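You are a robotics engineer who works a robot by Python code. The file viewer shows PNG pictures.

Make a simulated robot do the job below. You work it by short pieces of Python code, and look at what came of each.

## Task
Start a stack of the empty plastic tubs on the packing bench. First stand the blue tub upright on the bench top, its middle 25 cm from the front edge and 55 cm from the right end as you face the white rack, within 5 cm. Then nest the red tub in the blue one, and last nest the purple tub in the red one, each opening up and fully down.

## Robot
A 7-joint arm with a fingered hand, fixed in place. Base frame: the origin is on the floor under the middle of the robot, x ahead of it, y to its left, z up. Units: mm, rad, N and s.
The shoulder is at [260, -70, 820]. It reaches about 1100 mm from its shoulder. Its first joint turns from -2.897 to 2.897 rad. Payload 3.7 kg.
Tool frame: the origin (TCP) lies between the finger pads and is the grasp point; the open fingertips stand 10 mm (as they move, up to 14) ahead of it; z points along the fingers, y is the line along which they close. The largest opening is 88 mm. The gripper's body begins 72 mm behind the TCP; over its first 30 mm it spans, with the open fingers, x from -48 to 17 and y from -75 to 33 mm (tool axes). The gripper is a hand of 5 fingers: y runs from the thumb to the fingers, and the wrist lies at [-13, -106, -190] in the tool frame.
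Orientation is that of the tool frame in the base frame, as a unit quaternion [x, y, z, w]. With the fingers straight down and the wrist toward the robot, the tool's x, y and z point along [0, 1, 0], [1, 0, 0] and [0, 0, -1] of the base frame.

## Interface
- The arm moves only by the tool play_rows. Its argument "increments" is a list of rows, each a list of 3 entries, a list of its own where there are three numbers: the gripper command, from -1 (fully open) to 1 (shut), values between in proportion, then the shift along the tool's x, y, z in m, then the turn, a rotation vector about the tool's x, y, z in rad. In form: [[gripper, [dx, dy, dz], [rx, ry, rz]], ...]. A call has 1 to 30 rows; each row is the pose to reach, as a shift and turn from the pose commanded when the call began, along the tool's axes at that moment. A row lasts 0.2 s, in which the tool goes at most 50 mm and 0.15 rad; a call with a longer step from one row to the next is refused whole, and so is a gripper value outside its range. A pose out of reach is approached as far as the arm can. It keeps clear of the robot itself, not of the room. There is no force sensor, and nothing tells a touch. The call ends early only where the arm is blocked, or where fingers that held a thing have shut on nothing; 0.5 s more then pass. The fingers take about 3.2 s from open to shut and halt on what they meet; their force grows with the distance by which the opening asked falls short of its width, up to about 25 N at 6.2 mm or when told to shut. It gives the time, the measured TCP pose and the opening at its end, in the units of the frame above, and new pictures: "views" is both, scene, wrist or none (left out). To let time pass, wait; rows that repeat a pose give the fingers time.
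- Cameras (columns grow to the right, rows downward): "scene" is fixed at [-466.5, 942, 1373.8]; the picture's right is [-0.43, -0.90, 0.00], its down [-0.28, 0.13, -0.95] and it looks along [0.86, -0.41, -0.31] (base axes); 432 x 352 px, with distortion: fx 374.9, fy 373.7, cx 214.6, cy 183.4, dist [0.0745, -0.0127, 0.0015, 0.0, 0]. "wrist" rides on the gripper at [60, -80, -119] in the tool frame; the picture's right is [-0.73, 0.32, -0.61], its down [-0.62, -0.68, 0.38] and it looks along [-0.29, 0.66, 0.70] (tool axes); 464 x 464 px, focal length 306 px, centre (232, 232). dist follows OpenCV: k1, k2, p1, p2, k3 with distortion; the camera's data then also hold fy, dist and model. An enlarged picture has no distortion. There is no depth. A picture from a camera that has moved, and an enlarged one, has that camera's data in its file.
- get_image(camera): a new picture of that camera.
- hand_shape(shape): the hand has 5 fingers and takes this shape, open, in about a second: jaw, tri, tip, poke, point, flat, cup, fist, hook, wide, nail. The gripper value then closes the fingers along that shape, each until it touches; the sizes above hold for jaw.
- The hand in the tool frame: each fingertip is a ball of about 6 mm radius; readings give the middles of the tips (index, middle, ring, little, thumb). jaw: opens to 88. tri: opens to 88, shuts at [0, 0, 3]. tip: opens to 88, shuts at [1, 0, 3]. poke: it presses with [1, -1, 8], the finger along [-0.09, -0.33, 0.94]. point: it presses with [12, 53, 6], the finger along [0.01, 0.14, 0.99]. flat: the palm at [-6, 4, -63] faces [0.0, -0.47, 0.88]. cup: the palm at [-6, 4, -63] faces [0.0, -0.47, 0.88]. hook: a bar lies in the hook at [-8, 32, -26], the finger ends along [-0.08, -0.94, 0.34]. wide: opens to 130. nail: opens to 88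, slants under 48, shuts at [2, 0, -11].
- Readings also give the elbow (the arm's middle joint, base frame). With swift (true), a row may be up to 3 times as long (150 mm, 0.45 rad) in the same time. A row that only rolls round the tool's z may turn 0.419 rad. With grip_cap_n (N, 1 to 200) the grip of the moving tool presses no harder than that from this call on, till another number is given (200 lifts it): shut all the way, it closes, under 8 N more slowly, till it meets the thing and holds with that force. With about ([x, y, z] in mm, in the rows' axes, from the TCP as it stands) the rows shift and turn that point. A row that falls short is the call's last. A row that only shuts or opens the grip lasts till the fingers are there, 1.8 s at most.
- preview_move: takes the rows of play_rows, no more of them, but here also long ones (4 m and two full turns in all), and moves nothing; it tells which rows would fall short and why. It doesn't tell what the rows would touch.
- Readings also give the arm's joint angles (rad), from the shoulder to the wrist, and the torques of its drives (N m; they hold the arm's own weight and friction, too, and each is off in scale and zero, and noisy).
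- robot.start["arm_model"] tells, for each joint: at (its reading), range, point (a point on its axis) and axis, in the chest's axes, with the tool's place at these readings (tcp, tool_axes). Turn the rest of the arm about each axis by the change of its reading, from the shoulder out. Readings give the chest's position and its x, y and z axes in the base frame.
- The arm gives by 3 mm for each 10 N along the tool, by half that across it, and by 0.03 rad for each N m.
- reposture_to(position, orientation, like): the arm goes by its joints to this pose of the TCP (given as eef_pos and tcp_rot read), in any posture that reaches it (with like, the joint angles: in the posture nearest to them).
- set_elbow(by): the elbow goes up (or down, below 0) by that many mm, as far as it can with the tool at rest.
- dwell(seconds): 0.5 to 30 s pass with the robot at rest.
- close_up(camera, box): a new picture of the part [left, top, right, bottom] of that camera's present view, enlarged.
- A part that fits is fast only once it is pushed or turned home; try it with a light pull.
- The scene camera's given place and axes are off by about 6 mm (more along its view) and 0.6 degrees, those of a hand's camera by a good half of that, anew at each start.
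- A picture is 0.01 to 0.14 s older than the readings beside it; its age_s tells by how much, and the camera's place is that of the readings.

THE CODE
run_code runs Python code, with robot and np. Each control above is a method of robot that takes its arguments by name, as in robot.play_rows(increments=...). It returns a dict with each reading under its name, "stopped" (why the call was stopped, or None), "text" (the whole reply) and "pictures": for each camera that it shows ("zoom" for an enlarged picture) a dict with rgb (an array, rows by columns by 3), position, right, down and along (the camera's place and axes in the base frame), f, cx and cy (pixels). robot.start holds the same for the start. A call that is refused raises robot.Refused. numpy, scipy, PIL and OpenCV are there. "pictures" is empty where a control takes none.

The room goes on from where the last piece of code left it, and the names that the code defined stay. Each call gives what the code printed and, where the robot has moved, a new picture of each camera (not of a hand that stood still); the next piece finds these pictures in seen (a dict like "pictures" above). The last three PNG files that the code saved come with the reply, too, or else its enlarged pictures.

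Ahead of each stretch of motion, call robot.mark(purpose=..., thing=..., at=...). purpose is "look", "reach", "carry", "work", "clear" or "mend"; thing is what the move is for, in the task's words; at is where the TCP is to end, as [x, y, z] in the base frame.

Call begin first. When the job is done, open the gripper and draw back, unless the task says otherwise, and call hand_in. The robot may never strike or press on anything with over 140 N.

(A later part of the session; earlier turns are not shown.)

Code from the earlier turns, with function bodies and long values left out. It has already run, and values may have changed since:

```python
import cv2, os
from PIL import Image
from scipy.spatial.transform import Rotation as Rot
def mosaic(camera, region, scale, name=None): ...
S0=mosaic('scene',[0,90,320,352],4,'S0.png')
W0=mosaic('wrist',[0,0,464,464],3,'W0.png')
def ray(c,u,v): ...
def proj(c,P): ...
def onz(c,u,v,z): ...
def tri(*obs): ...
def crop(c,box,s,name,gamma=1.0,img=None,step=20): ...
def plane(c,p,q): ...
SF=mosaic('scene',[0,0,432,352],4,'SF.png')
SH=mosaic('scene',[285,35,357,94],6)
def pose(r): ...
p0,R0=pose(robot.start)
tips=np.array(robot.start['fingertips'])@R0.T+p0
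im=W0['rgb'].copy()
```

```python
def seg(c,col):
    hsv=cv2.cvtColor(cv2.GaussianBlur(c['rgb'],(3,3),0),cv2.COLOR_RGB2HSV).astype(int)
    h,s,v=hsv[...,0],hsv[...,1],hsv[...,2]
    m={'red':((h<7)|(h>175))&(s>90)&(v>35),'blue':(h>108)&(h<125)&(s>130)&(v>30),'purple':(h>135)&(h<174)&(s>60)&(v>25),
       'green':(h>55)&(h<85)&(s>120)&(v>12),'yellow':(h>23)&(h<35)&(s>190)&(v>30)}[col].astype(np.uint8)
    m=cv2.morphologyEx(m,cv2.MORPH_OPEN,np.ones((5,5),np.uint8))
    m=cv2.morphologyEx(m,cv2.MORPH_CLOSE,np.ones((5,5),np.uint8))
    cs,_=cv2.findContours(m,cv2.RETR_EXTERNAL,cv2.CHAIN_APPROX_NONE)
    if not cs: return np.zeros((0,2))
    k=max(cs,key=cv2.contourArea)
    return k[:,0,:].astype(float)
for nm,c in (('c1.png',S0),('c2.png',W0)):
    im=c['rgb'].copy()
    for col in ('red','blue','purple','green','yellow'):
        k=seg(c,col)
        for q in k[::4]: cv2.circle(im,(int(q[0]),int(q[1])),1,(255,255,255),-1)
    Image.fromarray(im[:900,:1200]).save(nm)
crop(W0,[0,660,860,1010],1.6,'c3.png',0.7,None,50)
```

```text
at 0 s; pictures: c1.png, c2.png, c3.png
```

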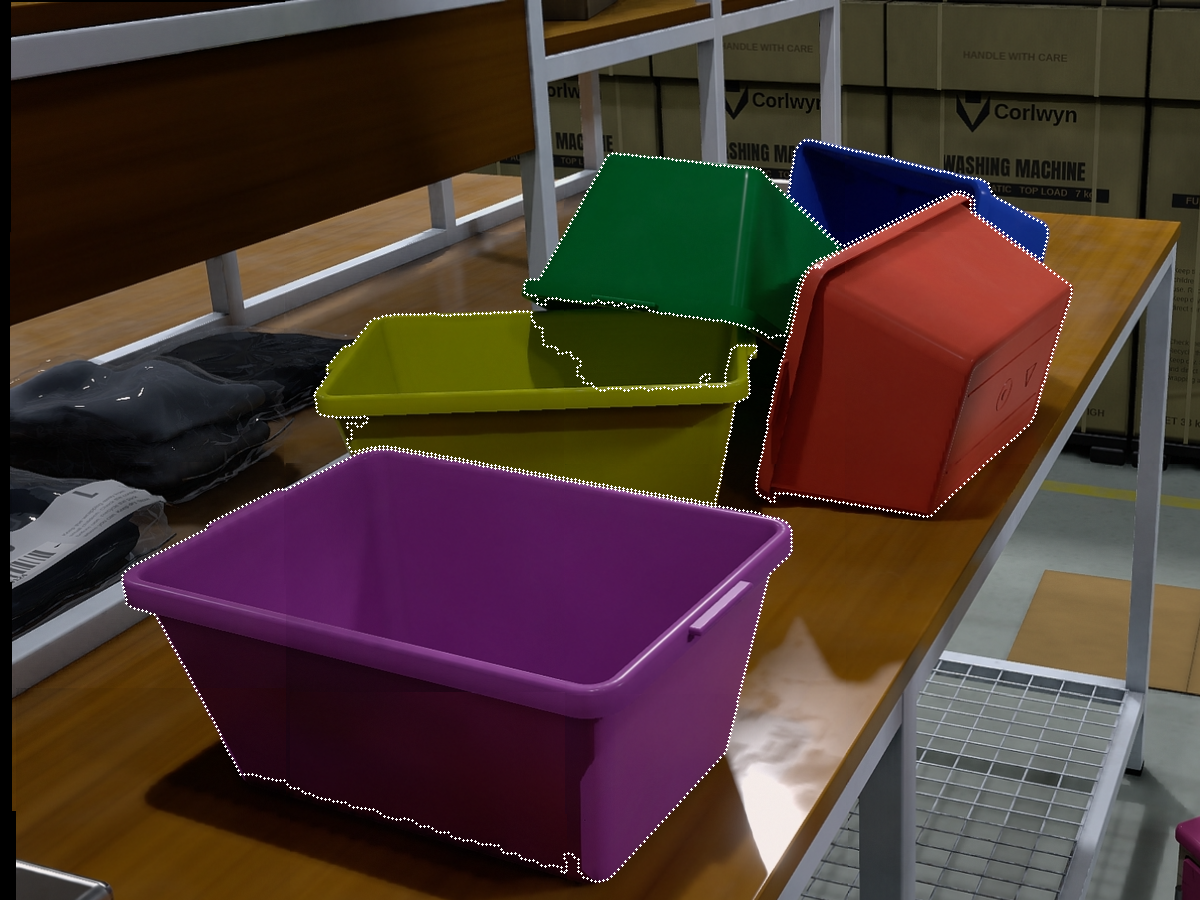

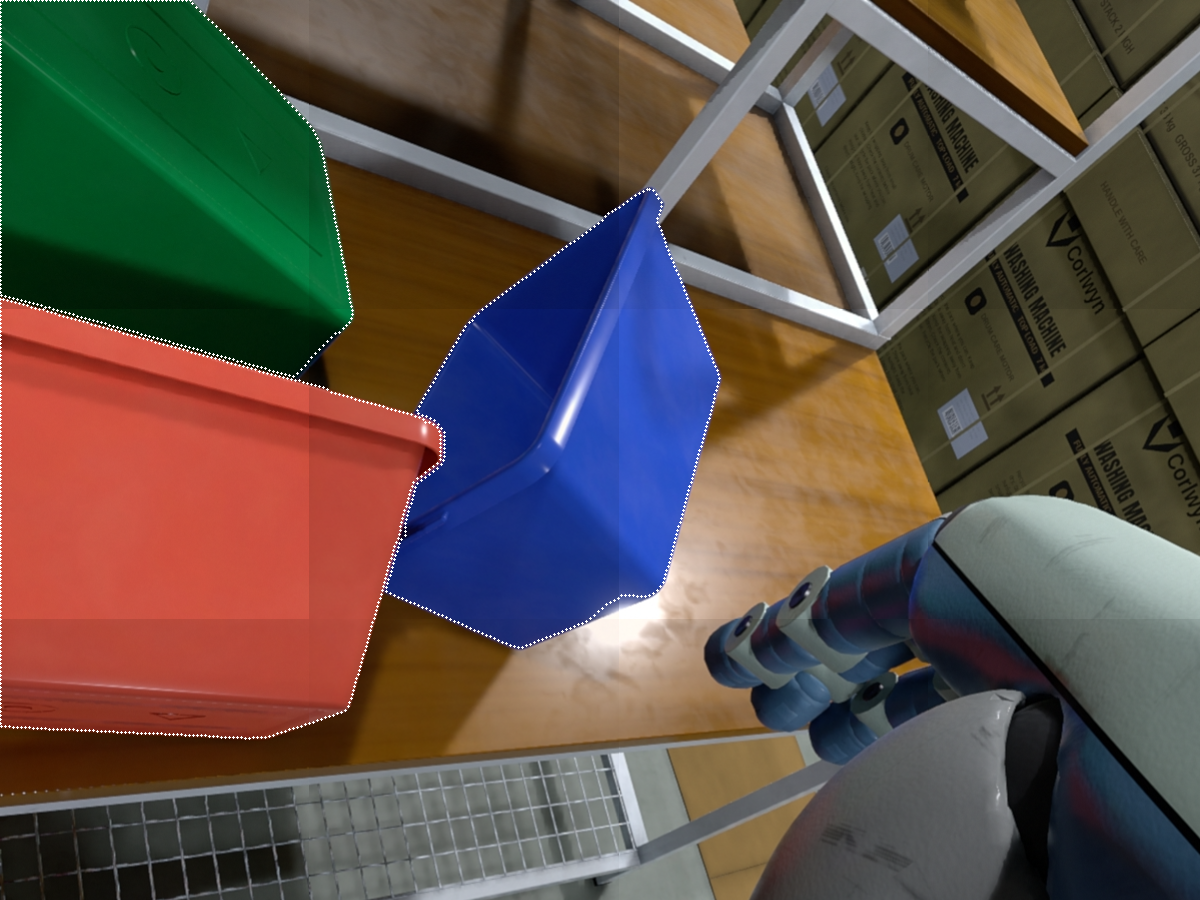

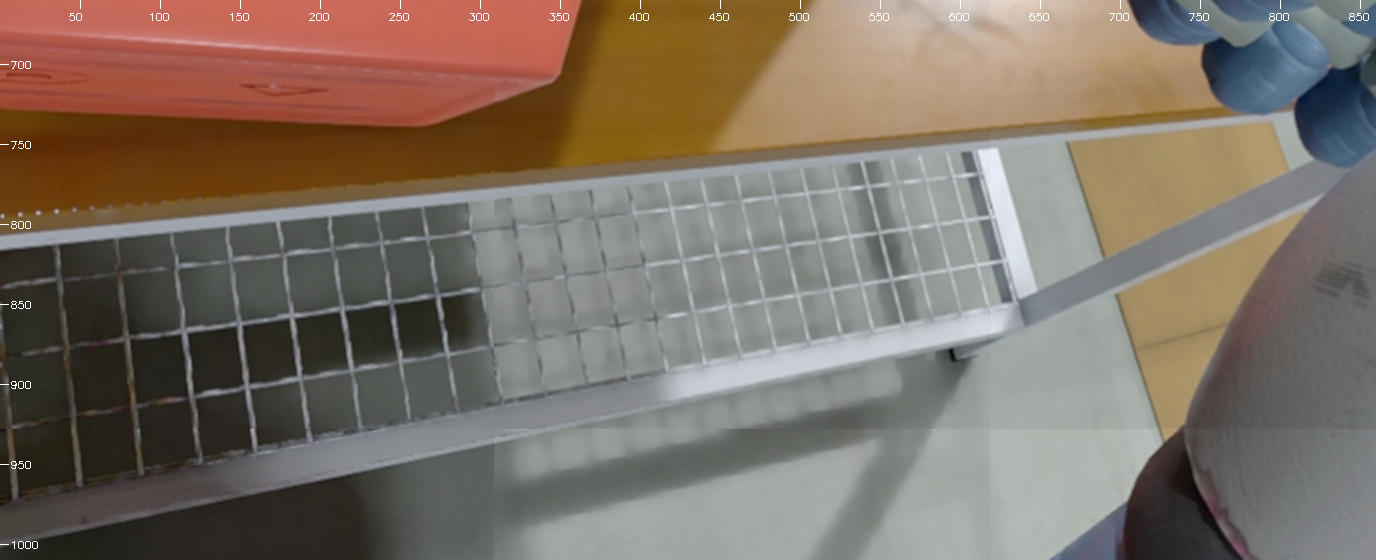

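```python
from scipy.optimize import least_squares
from scipy.spatial import ConvexHull, cKDTree
def rr(a,b,r,z,n=5):
    P=[]
    for k,(sx,sy) in enumerate([(1,1),(-1,1),(-1,-1),(1,-1)]):
        t=np.linspace(k*np.pi/2,(k+1)*np.pi/2,n)
        P.append(np.stack([sx*(a-r)+r*np.cos(t),sy*(b-r)+r*np.sin(t),np.full(n,z)],1))
    return np.vstack(P)
def rings(D):
    a0,b0,a1,b1,H,w,h,r0,r1=D
    return rr(a0,b0,r0,0),rr(a1,b1,r1,H),rr(a1+w-2.5,b1+w-2.5,r1+w-2.5,H),rr(a1+w,b1+w,r1+w,H-3),rr(a1+w,b1+w,r1+w,H-h)
def sdhull(P2,Q):
    E=ConvexHull(P2).equations
    return (Q@E[:,:2].T+E[:,2]).max(1)
def sil(c,D,T,Q):
    R,t=T; g=[proj(c,x@R.T+t) for x in rings(D)]
    return np.minimum(sdhull(np.vstack(g[:2]),Q),sdhull(np.vstack(g[2:]),Q))
def Rz(a): return Rot.from_euler('z',a).as_matrix()
def Rx(a): return Rot.from_euler('x',a).as_matrix()
def Ry(a): return Rot.from_euler('y',a).as_matrix()
def upright(x,y,yaw,z): return Rz(yaw),np.array([x,y,z])
def onside(x,y,yaw,z,D):
    a0,b0,a1,b1,H,w,h,r0,r1=D
    al=np.arctan2(b1+w-b0,H-h)
    R=Rz(yaw)@Rx(-(np.pi/2-al))   # opening toward local +y ; tub +y side is down
    return R,np.array([x,y,z+b0*np.cos(al)])
def corr(c,k):
    B=np.stack([c['right'],c['down'],c['along']],1)
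    B2=B@Rot.from_rotvec(np.radians(k[:3])).as_matrix()
    d=dict(c);d['right'],d['down'],d['along']=B2.T; d['position']=c['position']+B@k[3:6]; return d
def contour(c,col,excl=(),boxes=(),step=8):
    k=seg(c,col);H,W=c['rgb'].shape[:2]
    ok=(k[:,0]>3)&(k[:,1]>3)&(k[:,0]<W-4)&(k[:,1]<H-4)
    for e in excl:
        s=seg(c,e)
        if len(s): ok&=cKDTree(s).query(k)[0]>8
    for l,t,r,b in boxes: ok&=~((k[:,0]>=l)&(k[:,0]<=r)&(k[:,1]>=t)&(k[:,1]<=b))
    return k[ok][::step]+0.5
obs=[('S',S0,'red',contour(S0,'red',boxes=[(740,350,790,490)])),
('S',S0,'blue',contour(S0,'blue',['red','green'],step=5)),
('S',S0,'purple',contour(S0,'purple',boxes=[(243,765,585,900),(205,480,290,530)])),
('S',S0,'green',contour(S0,'green',['red'],boxes=[(530,296,800,345)])),
('S',S0,'yellow',contour(S0,'yellow',['purple'],boxes=[(525,300,742,395),(340,412,375,440),(325,340,355,375),(740,335,765,365)])),
('W',W0,'red',contour(W0,'red')),('W',W0,'blue',contour(W0,'blue',['red'],boxes=[(575,585,660,630)])),('W',W0,'green',contour(W0,'green',['red']))]
tipobs=np.array([(94,288),(114,290.5),(136,281.5),(164,248),(234,299)],float)
fe_S=np.array([(1180,222),(900,665),(845,757),(768,876),(668,1036)],float)
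fe_W=np.array([(12,794),(250,773),(500,751),(750,729)],float)
re_S=np.array([(1180,222),(1030,212),(1100,216.5)],float)
re_W=np.array([(879,352),(941,512)],float)
def unpack(x):
    o=dict(kS=x[0:6],kW=x[6:12],bz=x[12],byaw=x[13],bc=x[14:16],D=x[16:25])
    D=o['D'];z=o['bz']
    o['purple']=upright(*x[25:28],z);o['yellow']=upright(*x[28:31],z)
    o['red']=onside(*x[31:34],z,D);o['blue']=onside(*x[34:37],z,D)
    o['green']=(Rz(x[40])@Ry(x[41])@Rx(x[42]),x[37:40])
    return o
def lined(c,P,d,Q):
    a,b=proj(c,np.array([P,P+d*300]));n=np.array([b[1]-a[1],a[0]-b[0]]);n/=np.linalg.norm(n);return (Q-a)@n
def res0(x,skip=()):
    o=unpack(x);r=[]
    for kind,c,col,Q in obs:
        if col in skip: continue
        r.append((sil(corr(c,o['k'+kind]),o['D'],o[col],Q)+0.5)/2.5)
    r.append((proj(corr(SH,o['kS']),tips)-tipobs).ravel()/3)
    C=np.array([*o['bc'],o['bz']]);u=np.array([-np.cos(o['byaw']),-np.sin(o['byaw']),0]);v=np.array([-np.sin(o['byaw']),np.cos(o['byaw']),0])
    cs,cw=corr(S0,o['kS']),corr(W0,o['kW'])
    r+=[lined(cs,C,u,fe_S),lined(cw,C,u,fe_W),lined(cs,C,v,re_S),lined(cw,C,v,re_W)]
    # cardboard seam point and leg foot on the floor
    r.append((proj(cw,onz(cs,1187,1053-360,4))[0]-[710,878])/2)
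    r+=[o['kS']/[.4,.4,.4,4,4,8],o['kW']/[.25,.25,.25,2.5,2.5,4]]
    r.append((o['D'][5:]-[10,15,12,14])/3)
    return np.concatenate(r)
x0=np.array([0,0,0,0,0,0, 0,0,0,0,0,0, 850,-0.78,1380,-500, 120,85,160,120,150,10,15,12,14,
  330,790,0.9, 600,620,1.2, 520,330,-0.78, 920,120,0.2, 900,520,1080,-0.5,0.5,np.pi],float)
x0[0]=-0.7
s=least_squares(res0,x0,loss='soft_l1',x_scale='jac',max_nfev=60,kwargs=dict(skip=('green','yellow')))
x1=s.x.copy()
def sub(fun,x,idx,**kw):
    def f(y):
        z=x.copy();z[idx]=y;return fun(z)
    s=least_squares(f,x[idx],loss='soft_l1',x_scale='jac',**kw);z=x.copy();z[idx]=s.x;return z,s
x1,_=sub(res0,x1,[28,29,30,37,38,39,40,41,42],max_nfev=60)
s=least_squares(res0,x1,loss='soft_l1',x_scale='jac',max_nfev=40);x1=s.x
print(s.cost,x1);print(np.sqrt(np.diag(np.linalg.inv(s.jac.T@s.jac))))
def drawtub(im,c,D,T,col=(255,255,255)):
    R,t=T;g=[proj(c,x@R.T+t) for x in rings(D)]
    for k in (0,1,3,4): cv2.polylines(im,[np.int32(np.round((g[k]-.5)*8))],True,col,1,cv2.LINE_AA,3)
    for k in (2,7,12,17): cv2.line(im,tuple(np.int32(g[0][k]).tolist()),tuple(np.int32(g[1][k]).tolist()),col,1,cv2.LINE_AA)
O=unpack(x1)
for nm,c in (('c1.png',corr(S0,O['kS'])),('c2.png',corr(W0,O['kW']))):
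    im=c['rgb'].copy()
    for col in ('red','blue','green')+(('purple','yellow') if nm=='c1.png' else ()): drawtub(im,c,O['D'],O[col])
    Image.fromarray(im[:900,:1200]).save(nm)
```

```text
526.1069926910075 [  -0.468    0.158    0.518   -0.108    1.288    2.517    0.343    0.259   -0.064    1.331   -0.494   -1.879  889.459   -0.782 1208.154 -362.693  120.535
   71.154  146.861   96.611  133.618    5.773   14.177   12.785   13.706  293.135  815.373    0.716  596.621  713.38    -8.995  530.773  333.926   -0.905
  899.957  170.72     0.192  973.769  451.215 1019.668   48.145 -100.303  -65.136]
[0.071 0.159 0.135 3.315 1.974 5.863 0.156 0.167 0.156 2.528 1.4   2.748 2.478 0.003 7.423 6.17  0.932 0.656 1.021 0.714 0.893 0.472 0.804 1.676 1.547 3.534
 3.4   0.006 4.829 3.411 0.016 3.06  2.381 0.004 4.389 2.905 0.004 6.279 5.634 3.192 0.028 0.027 0.019]
at 0 s; pictures: c1.png, c2.png
```

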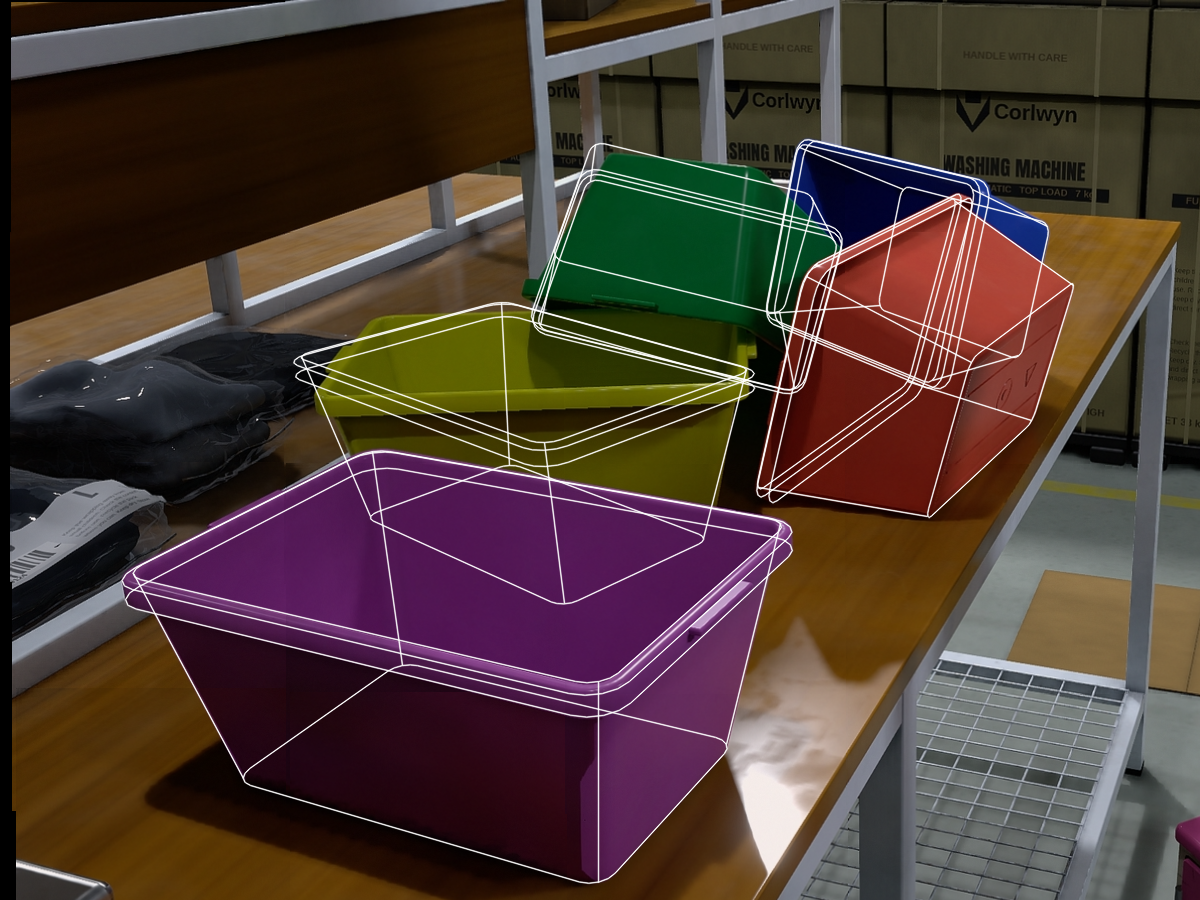

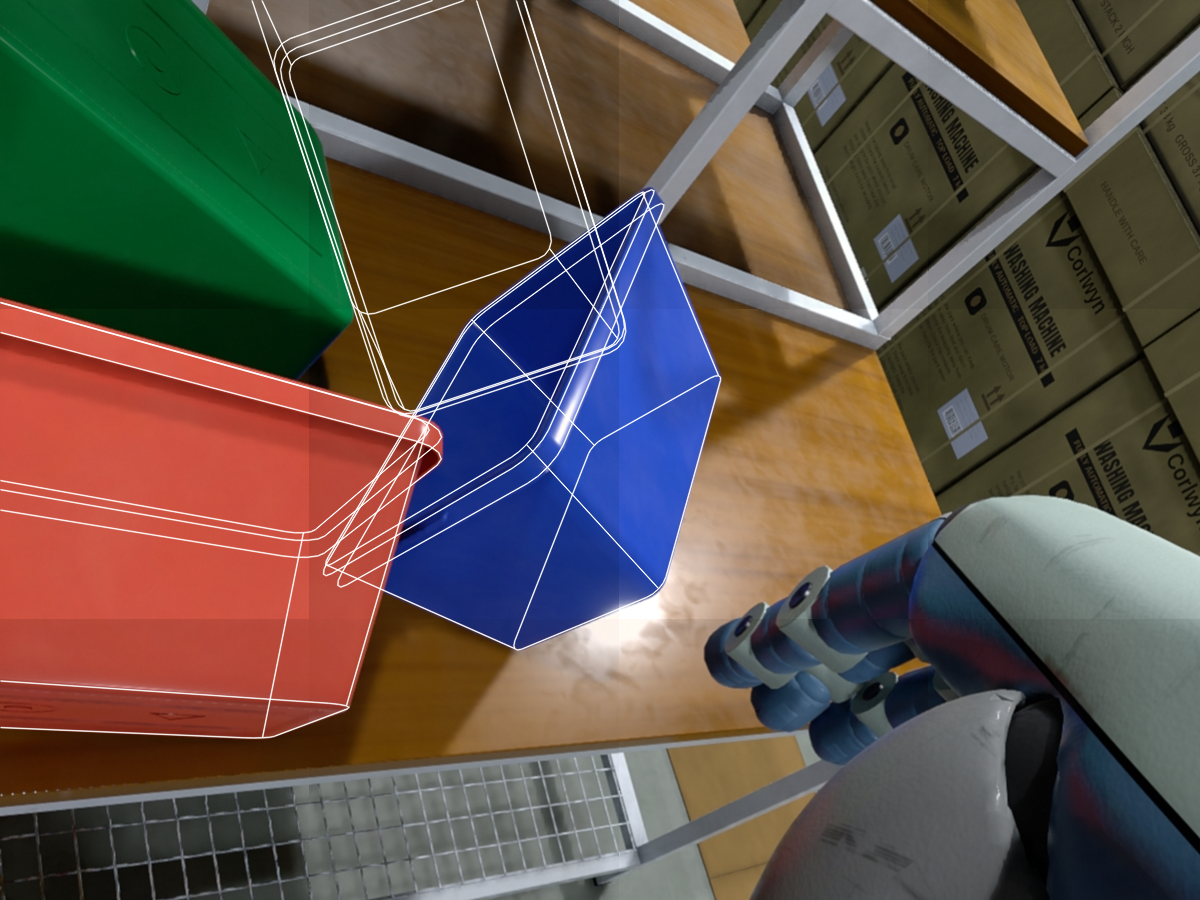

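```python
D=O['D'];cs,cw=corr(S0,O['kS']),corr(W0,O['kW'])
def fg(y):
    R=Rz(y[3])@Ry(y[4])@Rx(y[5]);t=y[:3]
    P=lambda p:np.array(p)@R.T+t
    return np.concatenate([(proj(cs,P([[-117,-68,0],[-117,68,0],[-148,-98,128],[-148,98,128]]))-[[608,154],[750,167],[527,290],[742,320]]).ravel(),
      (proj(cw,P([[117,68,0],[117,-68,0]]))-[[352,318],[318,135]]).ravel()])
g=least_squares(fg,[750,550,1080,-0.6,0.5,np.pi]);print(g.x,g.fun)
def fy(y):
    R,t=upright(*y,O['bz']);P=lambda p:np.array(p)@R.T+t
    return (proj(cs,P([[148,98,133],[-148,98,133],[148,-98,133]]))-[[318,397],[745,382],[380,316]]).ravel()
y=least_squares(fy,[560,680,1.2]);print(y.x,y.fun)
x1[37:43]=g.x;x1[28:31]=y.x
s=least_squares(res0,x1,loss='soft_l1',x_scale='jac',max_nfev=40);x1=s.x
print(s.cost,x1);print(np.sqrt(np.diag(np.linalg.inv(s.jac.T@s.jac))))
O=unpack(x1);D=O['D'];cs,cw=corr(S0,O['kS']),corr(W0,O['kW']);csf=corr(SF,O['kS'])
for nm,c in (('c1.png',cs),('c2.png',cw)):
    im=c['rgb'].copy()
    for col in ('red','blue','green')+(('purple','yellow') if nm=='c1.png' else ()): drawtub(im,c,O['D'],O[col])
    Image.fromarray(im[:900,:1200]).save(nm)
BC=np.array([*O['bc'],O['bz']]);BU=np.array([-np.cos(O['byaw']),-np.sin(O['byaw']),0]);BV=np.array([-np.sin(O['byaw']),np.cos(O['byaw']),0])
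def tob(P): P=np.array(P)-BC; return np.stack([P@BU,P@BV,P[...,2]],-1)
TG=BC+550*BU+250*BV;print('target',TG)
print('rack base',tob(onz(cw,879,352,O['bz'])),tob(onz(cw,330,163,O['bz'])),tob(onz(cs,15,695,O['bz'])))
def onv(c,u,v,V):
    d=ray(c,u,v);t=(V-(c['position']-BC)@BV)/(d@BV);return c['position']+t*d
V=tob(onz(cw,330,163,O['bz']))[1]
for q in [(838,365),(838,150),(718,395),(547,440),(522,115),(15,440),(15,60)]: print(q,tob(onv(csf,*q,V)))
for z in (580,600,620,660): print('mast',onz(csf,1455,1385,z),'base',onz(csf,1575,1135,z))
```

```text
[ 750.109  478.962 1092.083   -0.829    0.489    3.146] [-3.259  0.107  4.067 -1.626 -4.808  3.014  0.884 -1.363  0.086  3.374  1.37  -2.026]
[626.388 683.756   1.207] [ 0.847 -0.142 -0.819  0.162 -0.046  0.883]
38.7294576704533 [  -0.526    0.183    0.421   -0.347    0.997    0.732    0.336    0.255   -0.117    0.693    0.022   -1.455  888.927   -0.782 1207.062 -361.843  120.887
   70.832  146.819   96.382  133.695    5.951   13.82    13.247   13.244  291.448  815.889    0.719  623.356  686.429    1.211  529.971  333.942   -0.905
  899.338  170.689    0.192  759.315  479.511 1083.848   -0.771    0.528    3.188]
[0.066 0.16  0.128 3.366 1.882 5.545 0.152 0.155 0.155 2.266 1.35  2.553 2.328 0.003 6.843 5.714 0.849 0.6   0.916 0.682 0.807 0.438 0.65  1.518 1.387 3.342
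 3.217 0.006 4.338 2.994 0.012 2.778 2.194 0.004 3.994 2.718 0.004 3.749 2.619 1.834 0.01  0.006 0.009]
target [992.988 203.11  888.927]
rack base [ -8.32  511.469   0.   ] [725.016 504.843   0.   ] [1511.043  507.586    0.   ]
(838, 365) [ 18.688 504.843 288.173]
(838, 150) [  9.869 504.843 578.002]
(718, 395) [438.871 504.843 289.076]
(547, 440) [835.941 504.843 287.835]
(522, 115) [838.478 504.843 575.732]
(15, 440) [1431.005  504.843  365.669]
(15, 60) [1384.045  504.843  573.624]
mast [133.157 185.175 580.   ] base [ 314.413 -152.182  580.   ]
mast [118.039 204.275 600.   ] base [ 294.721 -124.569  600.   ]
mast [102.92  223.376 620.   ] base [275.029 -96.956 620.   ]
mast [ 72.683 261.577 660.   ] base [235.645 -41.73  660.   ]
at 0 s; pictures: c1.png, c2.png
```

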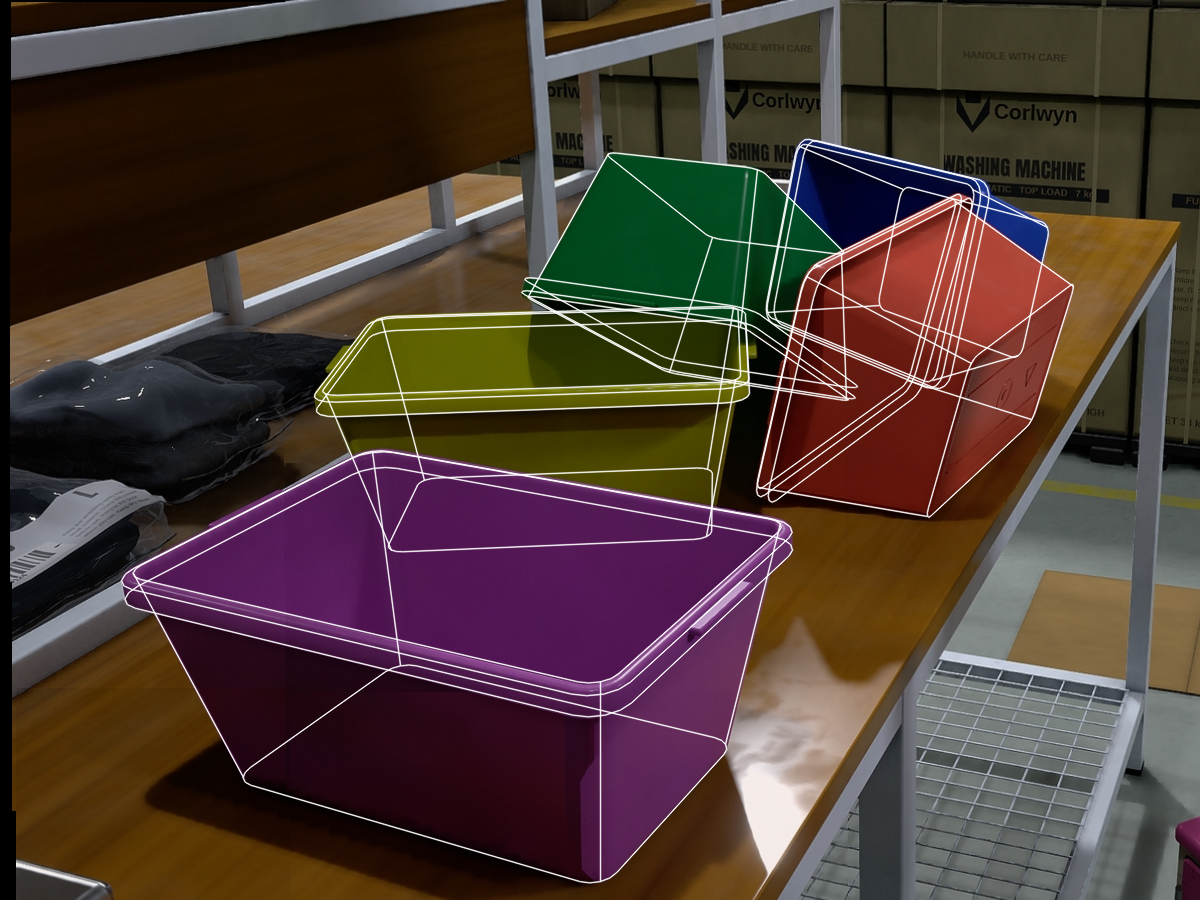

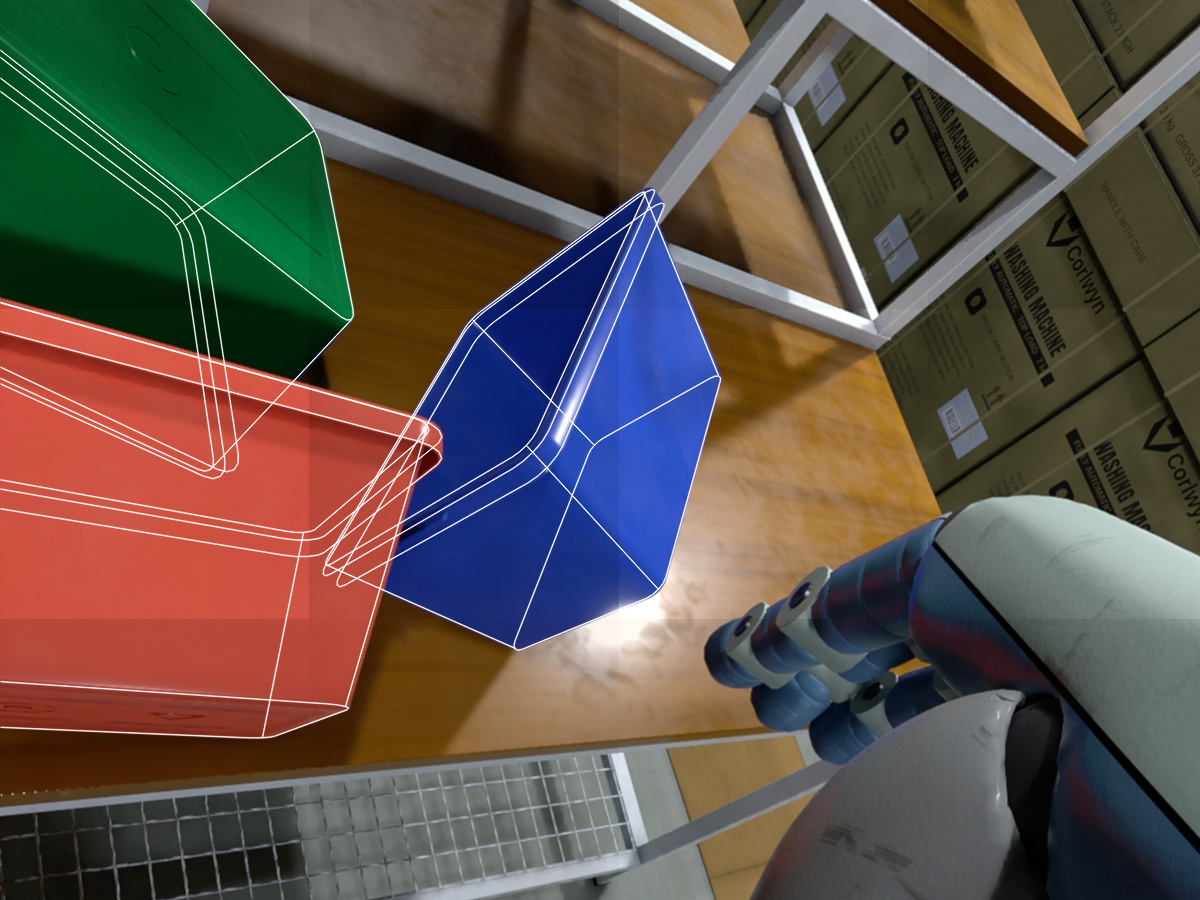

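```python
AM=robot.start['arm_model'];CH=np.array([260.5,0.5,820.])
qa=np.array(AM['at']);QR=np.array(AM['range']);JP=np.array(AM['point']);JA=np.array(AM['axis']);JA/=np.linalg.norm(JA,axis=1)[:,None]
TA=Rot.from_matrix(np.array(AM['tool_axes']).T).as_matrix();TP=np.array(AM['tcp'])
def rodr(a,t):
    K=np.array([[0,-a[2],a[1]],[a[2],0,-a[0]],[-a[1],a[0],0]]);return np.eye(3)+np.sin(t)*K+(1-np.cos(t))*K@K
def fk(q,full=False):
    R=np.eye(3);t=np.zeros(3);pts=[];ax=[]
    for i in range(7):
        pts.append(R@JP[i]+t+CH);ax.append(R@JA[i])
        Ri=rodr(JA[i],q[i]-qa[i]);t=t+R@(JP[i]-Ri@JP[i]);R=R@Ri
    p=R@TP+t+CH
    return (p,R@TA,np.array(pts),np.array(ax)) if full else (p,R@TA)
p,R,pts,ax=fk(np.zeros(7),True);print(p,R,pts,ax,sep='\n')
p,R,pts,ax=fk(qa,True);print((pts-p)@R,ax@R)
def topmap(tubs,name,extra=()):
    im=np.full((1100,1200,3),255,np.uint8)
    m=lambda P:np.int32(np.stack([(np.atleast_2d(P)[:,0])*0.75+20,(1000-np.atleast_2d(P)[:,1])*0.75],1))
    for x in range(0,1600,100): cv2.polylines(im,[m([[x,-500],[x,1000]])],False,(230,230,230));cv2.putText(im,str(x),(int(x*.75+10),12),0,.35,(0,0,0))
    for y in range(-400,1000,100): cv2.polylines(im,[m([[0,y],[1600,y]])],False,(230,230,230));cv2.putText(im,str(y),(0,int((1000-y)*.75)),0,.35,(0,0,0))
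    cv2.polylines(im,[m([BC+2000*BU,BC,BC+900*BV]),m([BC+505*BV,BC+505*BV+2000*BU])],False,(0,0,0))
    for u in (20,430,835): cv2.circle(im,tuple(m(BC+520*BV+u*BU)[0].tolist()),12,(0,0,0))
    cv2.circle(im,tuple(m(TG)[0].tolist()),37,(255,0,0));cv2.circle(im,tuple(m([260,-70])[0].tolist()),70,(0,0,0));cv2.circle(im,tuple(m([100,225])[0].tolist()),25,(0,0,0))
    C=dict(red=(255,0,0),blue=(0,0,255),green=(0,150,0),purple=(160,0,160),yellow=(180,160,0))
    for col,(R,t) in tubs:
        g=[m(x@R.T+t) for x in rings(D)]
        cv2.polylines(im,[g[0],g[3],g[4]],True,C[col])
        for k in (2,7,12,17): cv2.polylines(im,[np.array([g[0][k],g[1][k]])],False,C[col])
    for e in extra: cv2.polylines(im,[m(e)],False,(0,0,0),2)
    Image.fromarray(im).save(name)
topmap([(k,O[k]) for k in ('red','blue','green','purple','yellow')],'c1.png')
Z=mosaic('scene',[130,205,210,275],6,None);crop(Z,[0,0,480,420],2.5,'c2.png',0.7)
Z=mosaic('scene',[285,0,432,110],6,None);crop(Z,[0,0,880,660],1.5,'c3.png',0.6,None,50)
```

```text
[ 288.943  -56.957 1915.761]
[[ 0.    -0.799  0.601]
 [ 1.     0.    -0.   ]
 [-0.     0.601  0.799]]
[[ 260.1    -69.5    660.5  ]
 [ 260.     -69.5    820.5  ]
 [ 259.891  -69.51   960.365]
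 [ 301.579  -69.558 1286.864]
 [ 259.651  -69.525 1419.169]
 [ 259.422  -69.561 1700.42 ]
 [ 259.394  -69.559 1770.46 ]]
[[ 0.001  0.    -1.   ]
 [-0.     1.    -0.   ]
 [-0.001  0.     1.   ]
 [-0.     1.    -0.   ]
 [-0.001 -0.     1.   ]
 [-0.     1.    -0.   ]
 [-0.001 -0.     1.   ]]
[[-249.998 -187.446  632.669]
 [-250.046 -187.37   472.669]
 [-248.843 -253.434  349.396]
 [-224.361 -375.884   44.854]
 [-157.733 -304.935  -54.088]
 [ -12.593 -105.899 -189.813]
 [ -12.602  -63.76  -133.866]] [[ 0.    -0.     1.   ]
 [ 1.     0.019 -0.   ]
 [ 0.009 -0.472 -0.881]
 [ 0.856 -0.453  0.251]
 [ 0.516  0.708 -0.482]
 [ 0.856 -0.413  0.311]
 [-0.     0.602  0.799]]
at 0 s; pictures: c1.png, c2.png, c3.png
```

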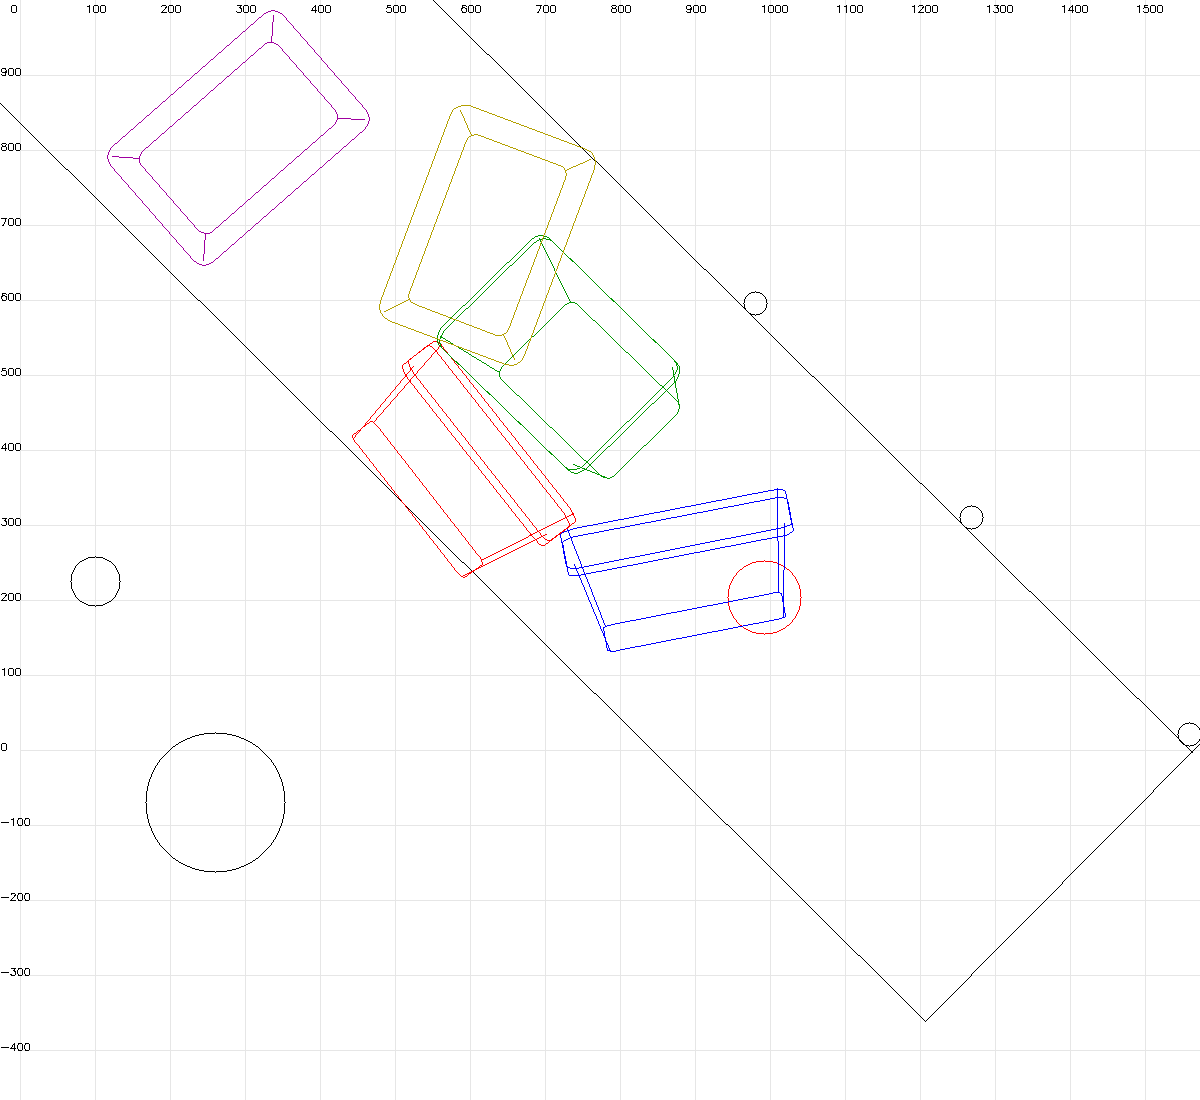

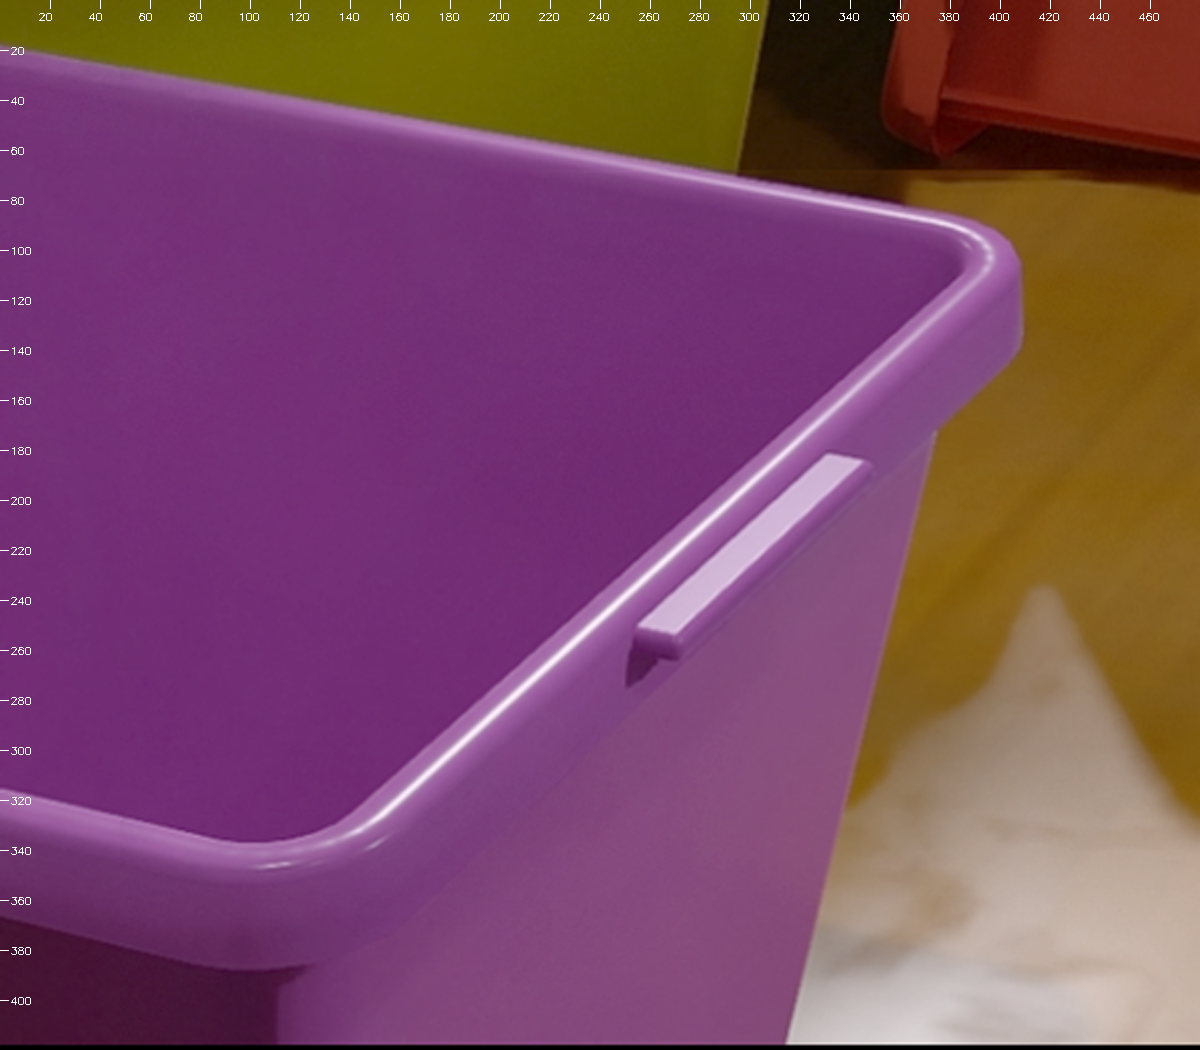

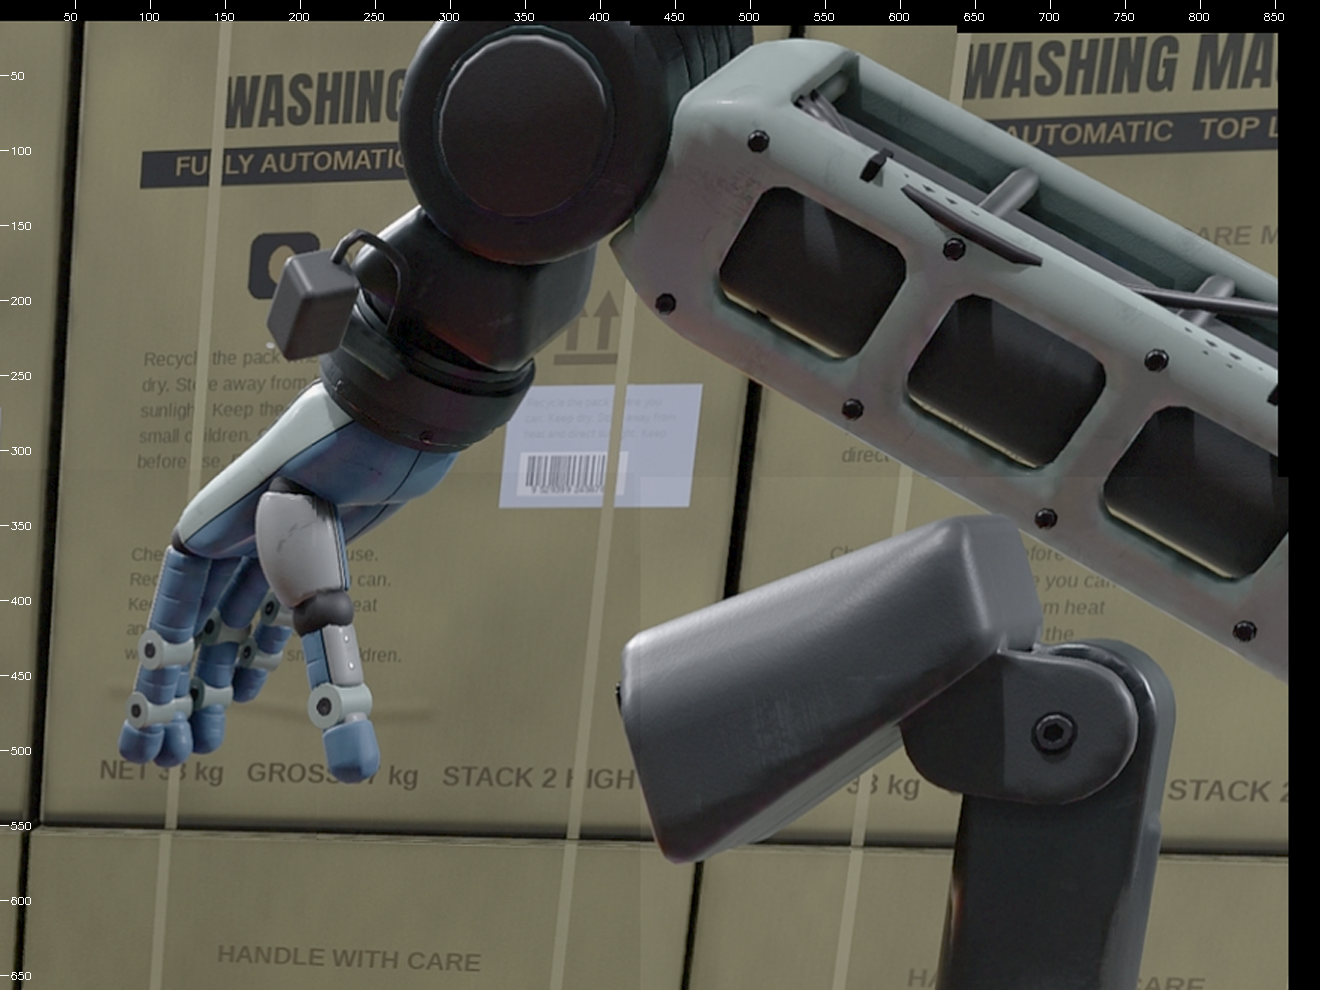

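```python
csh=corr(SH,O['kS'])
for nm,a,b in [('iDIP',(91,264),(744,626)),('iPIP',(100,224),(801,594)),('tIP',(216,261),(584,1087)),('iMCP',(120,153),(935,540)),('rDIP',(130,253),(873,690)),('tMCP',(217,198),(780,1015))]:
    P,e=tri((csh,*a),(cw,*b));print(nm,(P-p0)@R0,e)
def ik(p,R,q0,it=60,push=True):
    q=np.array(q0,float)
    for k in range(it):
        pc,Rc,pts,ax=fk(q,True)
        e=np.r_[(p-pc)/300,Rot.from_matrix(R@Rc.T).as_rotvec()]
        J=np.vstack([np.cross(ax,pc-pts).T/300,ax.T])
        Ji=J.T@np.linalg.inv(J@J.T+1e-4*np.eye(6))
        dq=Ji@e
        if push and k<it-8:
            mid=QR.mean(1);hr=(QR[:,1]-QR[:,0])/2
            g=-((q-mid)/hr)**5/hr
            dq+=(np.eye(7)-Ji@J)@g*0.8
        n=np.abs(dq).max()
        q=q+dq*min(1,0.3/max(n,1e-9))
        if not push and n<1e-4: break
    pc,Rc=fk(q)
    return q,np.linalg.norm(pc-p)
a0,b0,a1,b1,H,w,h,r0,r1=D
BETA=np.arctan2(b1-b0,H)
def grasp_local(depth,tilt,lean,xo=0.):
    # on the tub's -y wall; fingers inside
    dn=np.array([0,np.sin(BETA),-np.cos(BETA)]);n=np.array([0,np.cos(BETA),np.sin(BETA)]);x=np.cross(n,dn)
    Wf=np.stack([x,n,dn],1)
    R=Wf@Ry(-np.radians(lean))@Rx(-np.radians(tilt))
    p=np.array([xo,-b1+1,H])+dn*depth-R@np.array([0,-0.5,3])
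    return R,p
def comp(A,B): return A[0]@B[0],A[0]@B[1]+A[1]
def inv(A): return A[0].T,-A[0].T@A[1]
WR=np.array([-12.6,-106,-190.])
TF=upright(TG[0],TG[1],O['byaw'],O['bz'])
for nm,T in (('blue',O['blue']),('red',O['red']),('purple',O['purple']),('final',TF)):
  for tilt in (10,20,28):
    for lean in (0,10,20,30):
        R,p=comp(T,grasp_local(30,tilt,lean))
        q,e=ik(p,R,qa)
        print(nm,tilt,lean,p.round(),(p+R@WR).round(),q.round(2),round(e,1),fk(q,True)[2][3].round())
```

```text
iDIP [ 9.948 45.746 -9.954] [0.7, 0.7]
iPIP [ 11.643  38.572 -29.816] [0.6, 0.6]
tIP [  6.768 -43.713 -16.054] [0.4, 0.4]
iMCP [ 14.433  22.27  -63.656] [1.3, 1.3]
rDIP [-19.536  52.324 -14.324] [0.4, 0.4]
tMCP [  3.135 -36.666 -44.476] [0.5, 0.5]
blue 10 0 [ 884.  250. 1072.] [ 879.  344. 1269.] [-0.65  0.77 -0.2   0.57 -0.16  1.91 -1.31] 0.0 [ 546.  137. 1128.]
blue 10 10 [ 883.  250. 1072.] [ 849.  337. 1269.] [-0.63  0.64 -0.07  0.79 -0.28  1.71 -1.37] 0.0 [ 514.  113. 1169.]
blue 10 20 [ 883.  250. 1072.] [ 821.  327. 1266.] [-0.54  0.55  0.14  0.96 -0.42  1.54 -1.41] 0.0 [ 494.   79. 1198.]
blue 10 30 [ 882.  249. 1072.] [ 795.  312. 1262.] [-0.42  0.47  0.34  1.11 -0.53  1.39 -1.45] 0.0 [ 481.   44. 1217.]
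blue 20 0 [ 884.  250. 1073.] [ 885.  308. 1282.] [-0.54  0.72  0.02  0.61 -0.14  1.85 -1.25] 0.0 [ 551.  105. 1144.]
blue 20 10 [ 883.  250. 1072.] [ 860.  304. 1282.] [-0.51  0.62  0.11  0.79 -0.22  1.69 -1.35] 0.0 [ 525.   83. 1175.]
blue 20 20 [ 883.  249. 1072.] [ 837.  295. 1280.] [-0.44  0.54  0.25  0.94 -0.3   1.54 -1.44] 0.0 [ 506.   57. 1198.]
blue 20 30 [ 883.  249. 1072.] [ 815.  283. 1277.] [-0.34  0.48  0.38  1.07 -0.36  1.4  -1.53] 0.0 [ 490.   30. 1216.]
blue 28 0 [ 884.  249. 1073.] [ 891.  279. 1289.] [-0.44  0.69  0.18  0.66 -0.11  1.79 -1.21] 0.0 [ 553.   77. 1155.]
blue 28 10 [ 884.  249. 1073.] [ 870.  275. 1289.] [-0.41  0.61  0.24  0.8  -0.15  1.66 -1.34] 0.0 [ 532.   59. 1179.]
blue 28 20 [ 883.  249. 1073.] [ 850.  268. 1287.] [-0.36  0.55  0.32  0.93 -0.2   1.54 -1.47] 0.0 [ 515.   40. 1198.]
blue 28 30 [ 883.  249. 1073.] [ 832.  258. 1284.] [-0.29  0.49  0.4   1.04 -0.22  1.42 -1.6 ] 0.0 [ 499.   20. 1213.]
red 10 0 [ 593.  384. 1072.] [ 674.  431. 1269.] [-0.61  0.47  0.45  1.13 -0.09  1.87  0.37] 0.0 [ 449.   85. 1220.]
red 10 10 [ 593.  384. 1072.] [ 656.  455. 1269.] [-0.79  0.46  0.22  1.1  -0.12  1.91  0.18] 0.0 [ 426.  112. 1219.]
red 10 20 [ 593.  385. 1072.] [ 633.  475. 1266.] [-0.96  0.47  0.01  1.09 -0.16  1.91 -0.01] 0.0 [ 401.  133. 1218.]
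red 10 30 [ 592.  385. 1072.] [ 608.  491. 1262.] [-1.11  0.47 -0.16  1.1  -0.21  1.89 -0.19] 0.0 [ 376.  149. 1218.]
red 20 0 [ 593.  384. 1073.] [ 646.  409. 1282.] [-0.52  0.39  0.56  1.22 -0.16  1.7   0.38] 0.0 [ 432.   56. 1238.]
red 20 10 [ 593.  384. 1072.] [ 630.  429. 1282.] [-0.66  0.39  0.42  1.2  -0.2   1.73  0.22] 0.0 [ 418.   75. 1237.]
red 20 20 [ 592.  384. 1072.] [ 612.  446. 1280.] [-0.78  0.39  0.29  1.19 -0.24  1.74  0.07] 0.0 [ 403.   90. 1237.]
red 20 30 [ 592.  385. 1072.] [ 591.  460. 1277.] [-0.89  0.38  0.18  1.2  -0.3   1.73 -0.08] 0.0 [ 387.  100. 1238.]
red 28 0 [ 593.  383. 1073.] [ 623.  391. 1289.] [-0.43  0.34  0.68  1.31 -0.21  1.56  0.41] 0.0 [ 418.   31. 1250.]
red 28 10 [ 593.  384. 1073.] [ 610.  407. 1289.] [-0.53  0.34  0.59  1.29 -0.26  1.58  0.26] 0.0 [ 410.   45. 1249.]
red 28 20 [ 592.  384. 1073.] [ 594.  422. 1287.] [-0.62  0.34  0.51  1.28 -0.31  1.6   0.12] 0.0 [ 401.   56. 1249.]
red 28 30 [ 592.  384. 1073.] [ 577.  434. 1284.] [-0.69  0.33  0.45  1.29 -0.36  1.59 -0.02] 0.0 [ 392.   64. 1250.]
purple 10 0 [351. 748. 996.] [ 470.  631. 1136.] [-0.82  0.82  0.97  1.09  0.14  0.79 -1.  ] 0.0 [ 477.  216. 1122.]
purple 10 10 [351. 748. 996.] [ 448.  611. 1136.] [-0.76  0.8   1.08  1.2  -0.05  0.62 -0.97] 0.0 [ 487.  198. 1131.]
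purple 10 20 [350. 747. 996.] [ 425.  593. 1130.] [-0.69  0.83  1.23  1.31 -0.43  0.48 -0.79] 0.0 [ 507.  185. 1126.]
purple 10 30 [350. 747. 996.] [ 402.  576. 1120.] [-0.66  0.8   1.25  1.41 -0.74  0.35 -0.6 ] 0.0 [ 506.  174. 1136.]
purple 20 0 [351. 748. 996.] [ 485.  614. 1105.] [-0.82  0.75  0.81  1.2   0.65  0.71 -1.39] 0.0 [ 468.  201. 1141.]
purple 20 10 [351. 747. 996.] [ 466.  597. 1105.] [-0.73  0.77  0.99  1.29  0.47  0.53 -1.42] 0.0 [ 489.  184. 1141.]
purple 20 20 [351. 747. 996.] [ 446.  582. 1100.] [-0.62  0.87  1.28  1.38 -0.12  0.34 -1.13] 0.0 [ 533.  175. 1112.]
purple 20 30 [350. 747. 996.] [ 427.  567. 1092.] [-0.58  0.92  1.39  1.46 -0.7   0.24 -0.75] 0.0 [ 551.  170. 1098.]
purple 28 0 [352. 747. 996.] [ 494.  604. 1077.] [-0.89  0.7   0.6   1.27  1.12  0.77 -1.73] 0.0 [ 446.  199. 1156.]
purple 28 10 [351. 747. 996.] [ 478.  590. 1078.] [-0.98  0.62  0.44  1.35  1.31  0.75 -1.99] 0.0 [ 414.  192. 1177.]
purple 28 20 [351. 747. 996.] [ 462.  577. 1074.] [-1.1   0.56  0.26  1.42 -1.62 -0.75  0.88] 0.0 [ 378.  187. 1194.]
purple 28 30 [350. 746. 995.] [ 446.  564. 1068.] [-0.85  0.6   0.67  1.49 -1.65 -0.51  0.6 ] 0.0 [ 432.  166. 1186.]
final 10 0 [929. 139. 996.] [ 821.   12. 1136.] [-0.2   0.28 -0.06  1.69  1.17  0.61 -1.46] 0.0 [ 427.  -39. 1257.]
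final 10 10 [929. 139. 996.] [ 800.   33. 1136.] [-0.08  0.25  0.12  1.74  1.09  0.4  -1.53] 0.0 [ 413.  -51. 1263.]
final 10 20 [929. 140. 996.] [ 779.   55. 1130.] [ 0.24  0.25  0.56  1.79  0.8   0.16 -1.4 ] 0.0 [ 411.  -83. 1264.]
final 10 30 [928. 140. 996.] [ 761.   76. 1120.] [ 0.15  0.22  0.5   1.84 -0.39 -0.   -0.31] 0.0 [ 401.  -70. 1267.]
final 20 0 [929. 139. 996.] [ 805.   -4. 1105.] [-0.56  0.3  -0.54  1.79  1.67  0.75 -1.85] 0.0 [ 418.    5. 1255.]
final 20 10 [929. 139. 996.] [ 787.   14. 1105.] [-0.74  0.3  -0.71  1.83  1.77  0.67 -2.05] 0.0 [ 401.   22. 1257.]
final 20 20 [928. 139. 996.] [ 770.   32. 1100.] [-2.37 -0.48 -1.86  1.87  0.56 -0.1  -1.4 ] 0.0 [ 450. -200. 1228.]
final 20 30 [928. 140. 996.] [ 754.   50. 1092.] [-0.22  0.2   0.02  1.92 -0.85 -0.33  0.2 ] 0.0 [ 389.  -40. 1269.]
final 28 0 [929. 138. 996.] [ 796.  -14. 1077.] [-2.26 -0.76 -1.66  1.85  0.39 -0.04 -1.17] 0.0 [ 498. -293. 1156.]
final 28 10 [928. 139. 996.] [ 780.    1. 1078.] [-2.27 -0.66 -1.72  1.89 -0.05 -0.12 -0.8 ] 0.0 [ 479. -264. 1185.]
final 28 20 [928. 139. 996.] [ 766.   16. 1074.] [-2.31 -0.56 -1.8   1.93 -0.14 -0.22 -0.78] 0.0 [ 461. -230. 1212.]
final 28 30 [928. 139. 995.] [ 753.   31. 1068.] [-0.32  0.21 -0.14  1.96 -0.79 -0.55  0.14] 0.0 [ 394.  -31. 1268.]
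at 0 s; pictures: none, as the robot has not moved
```

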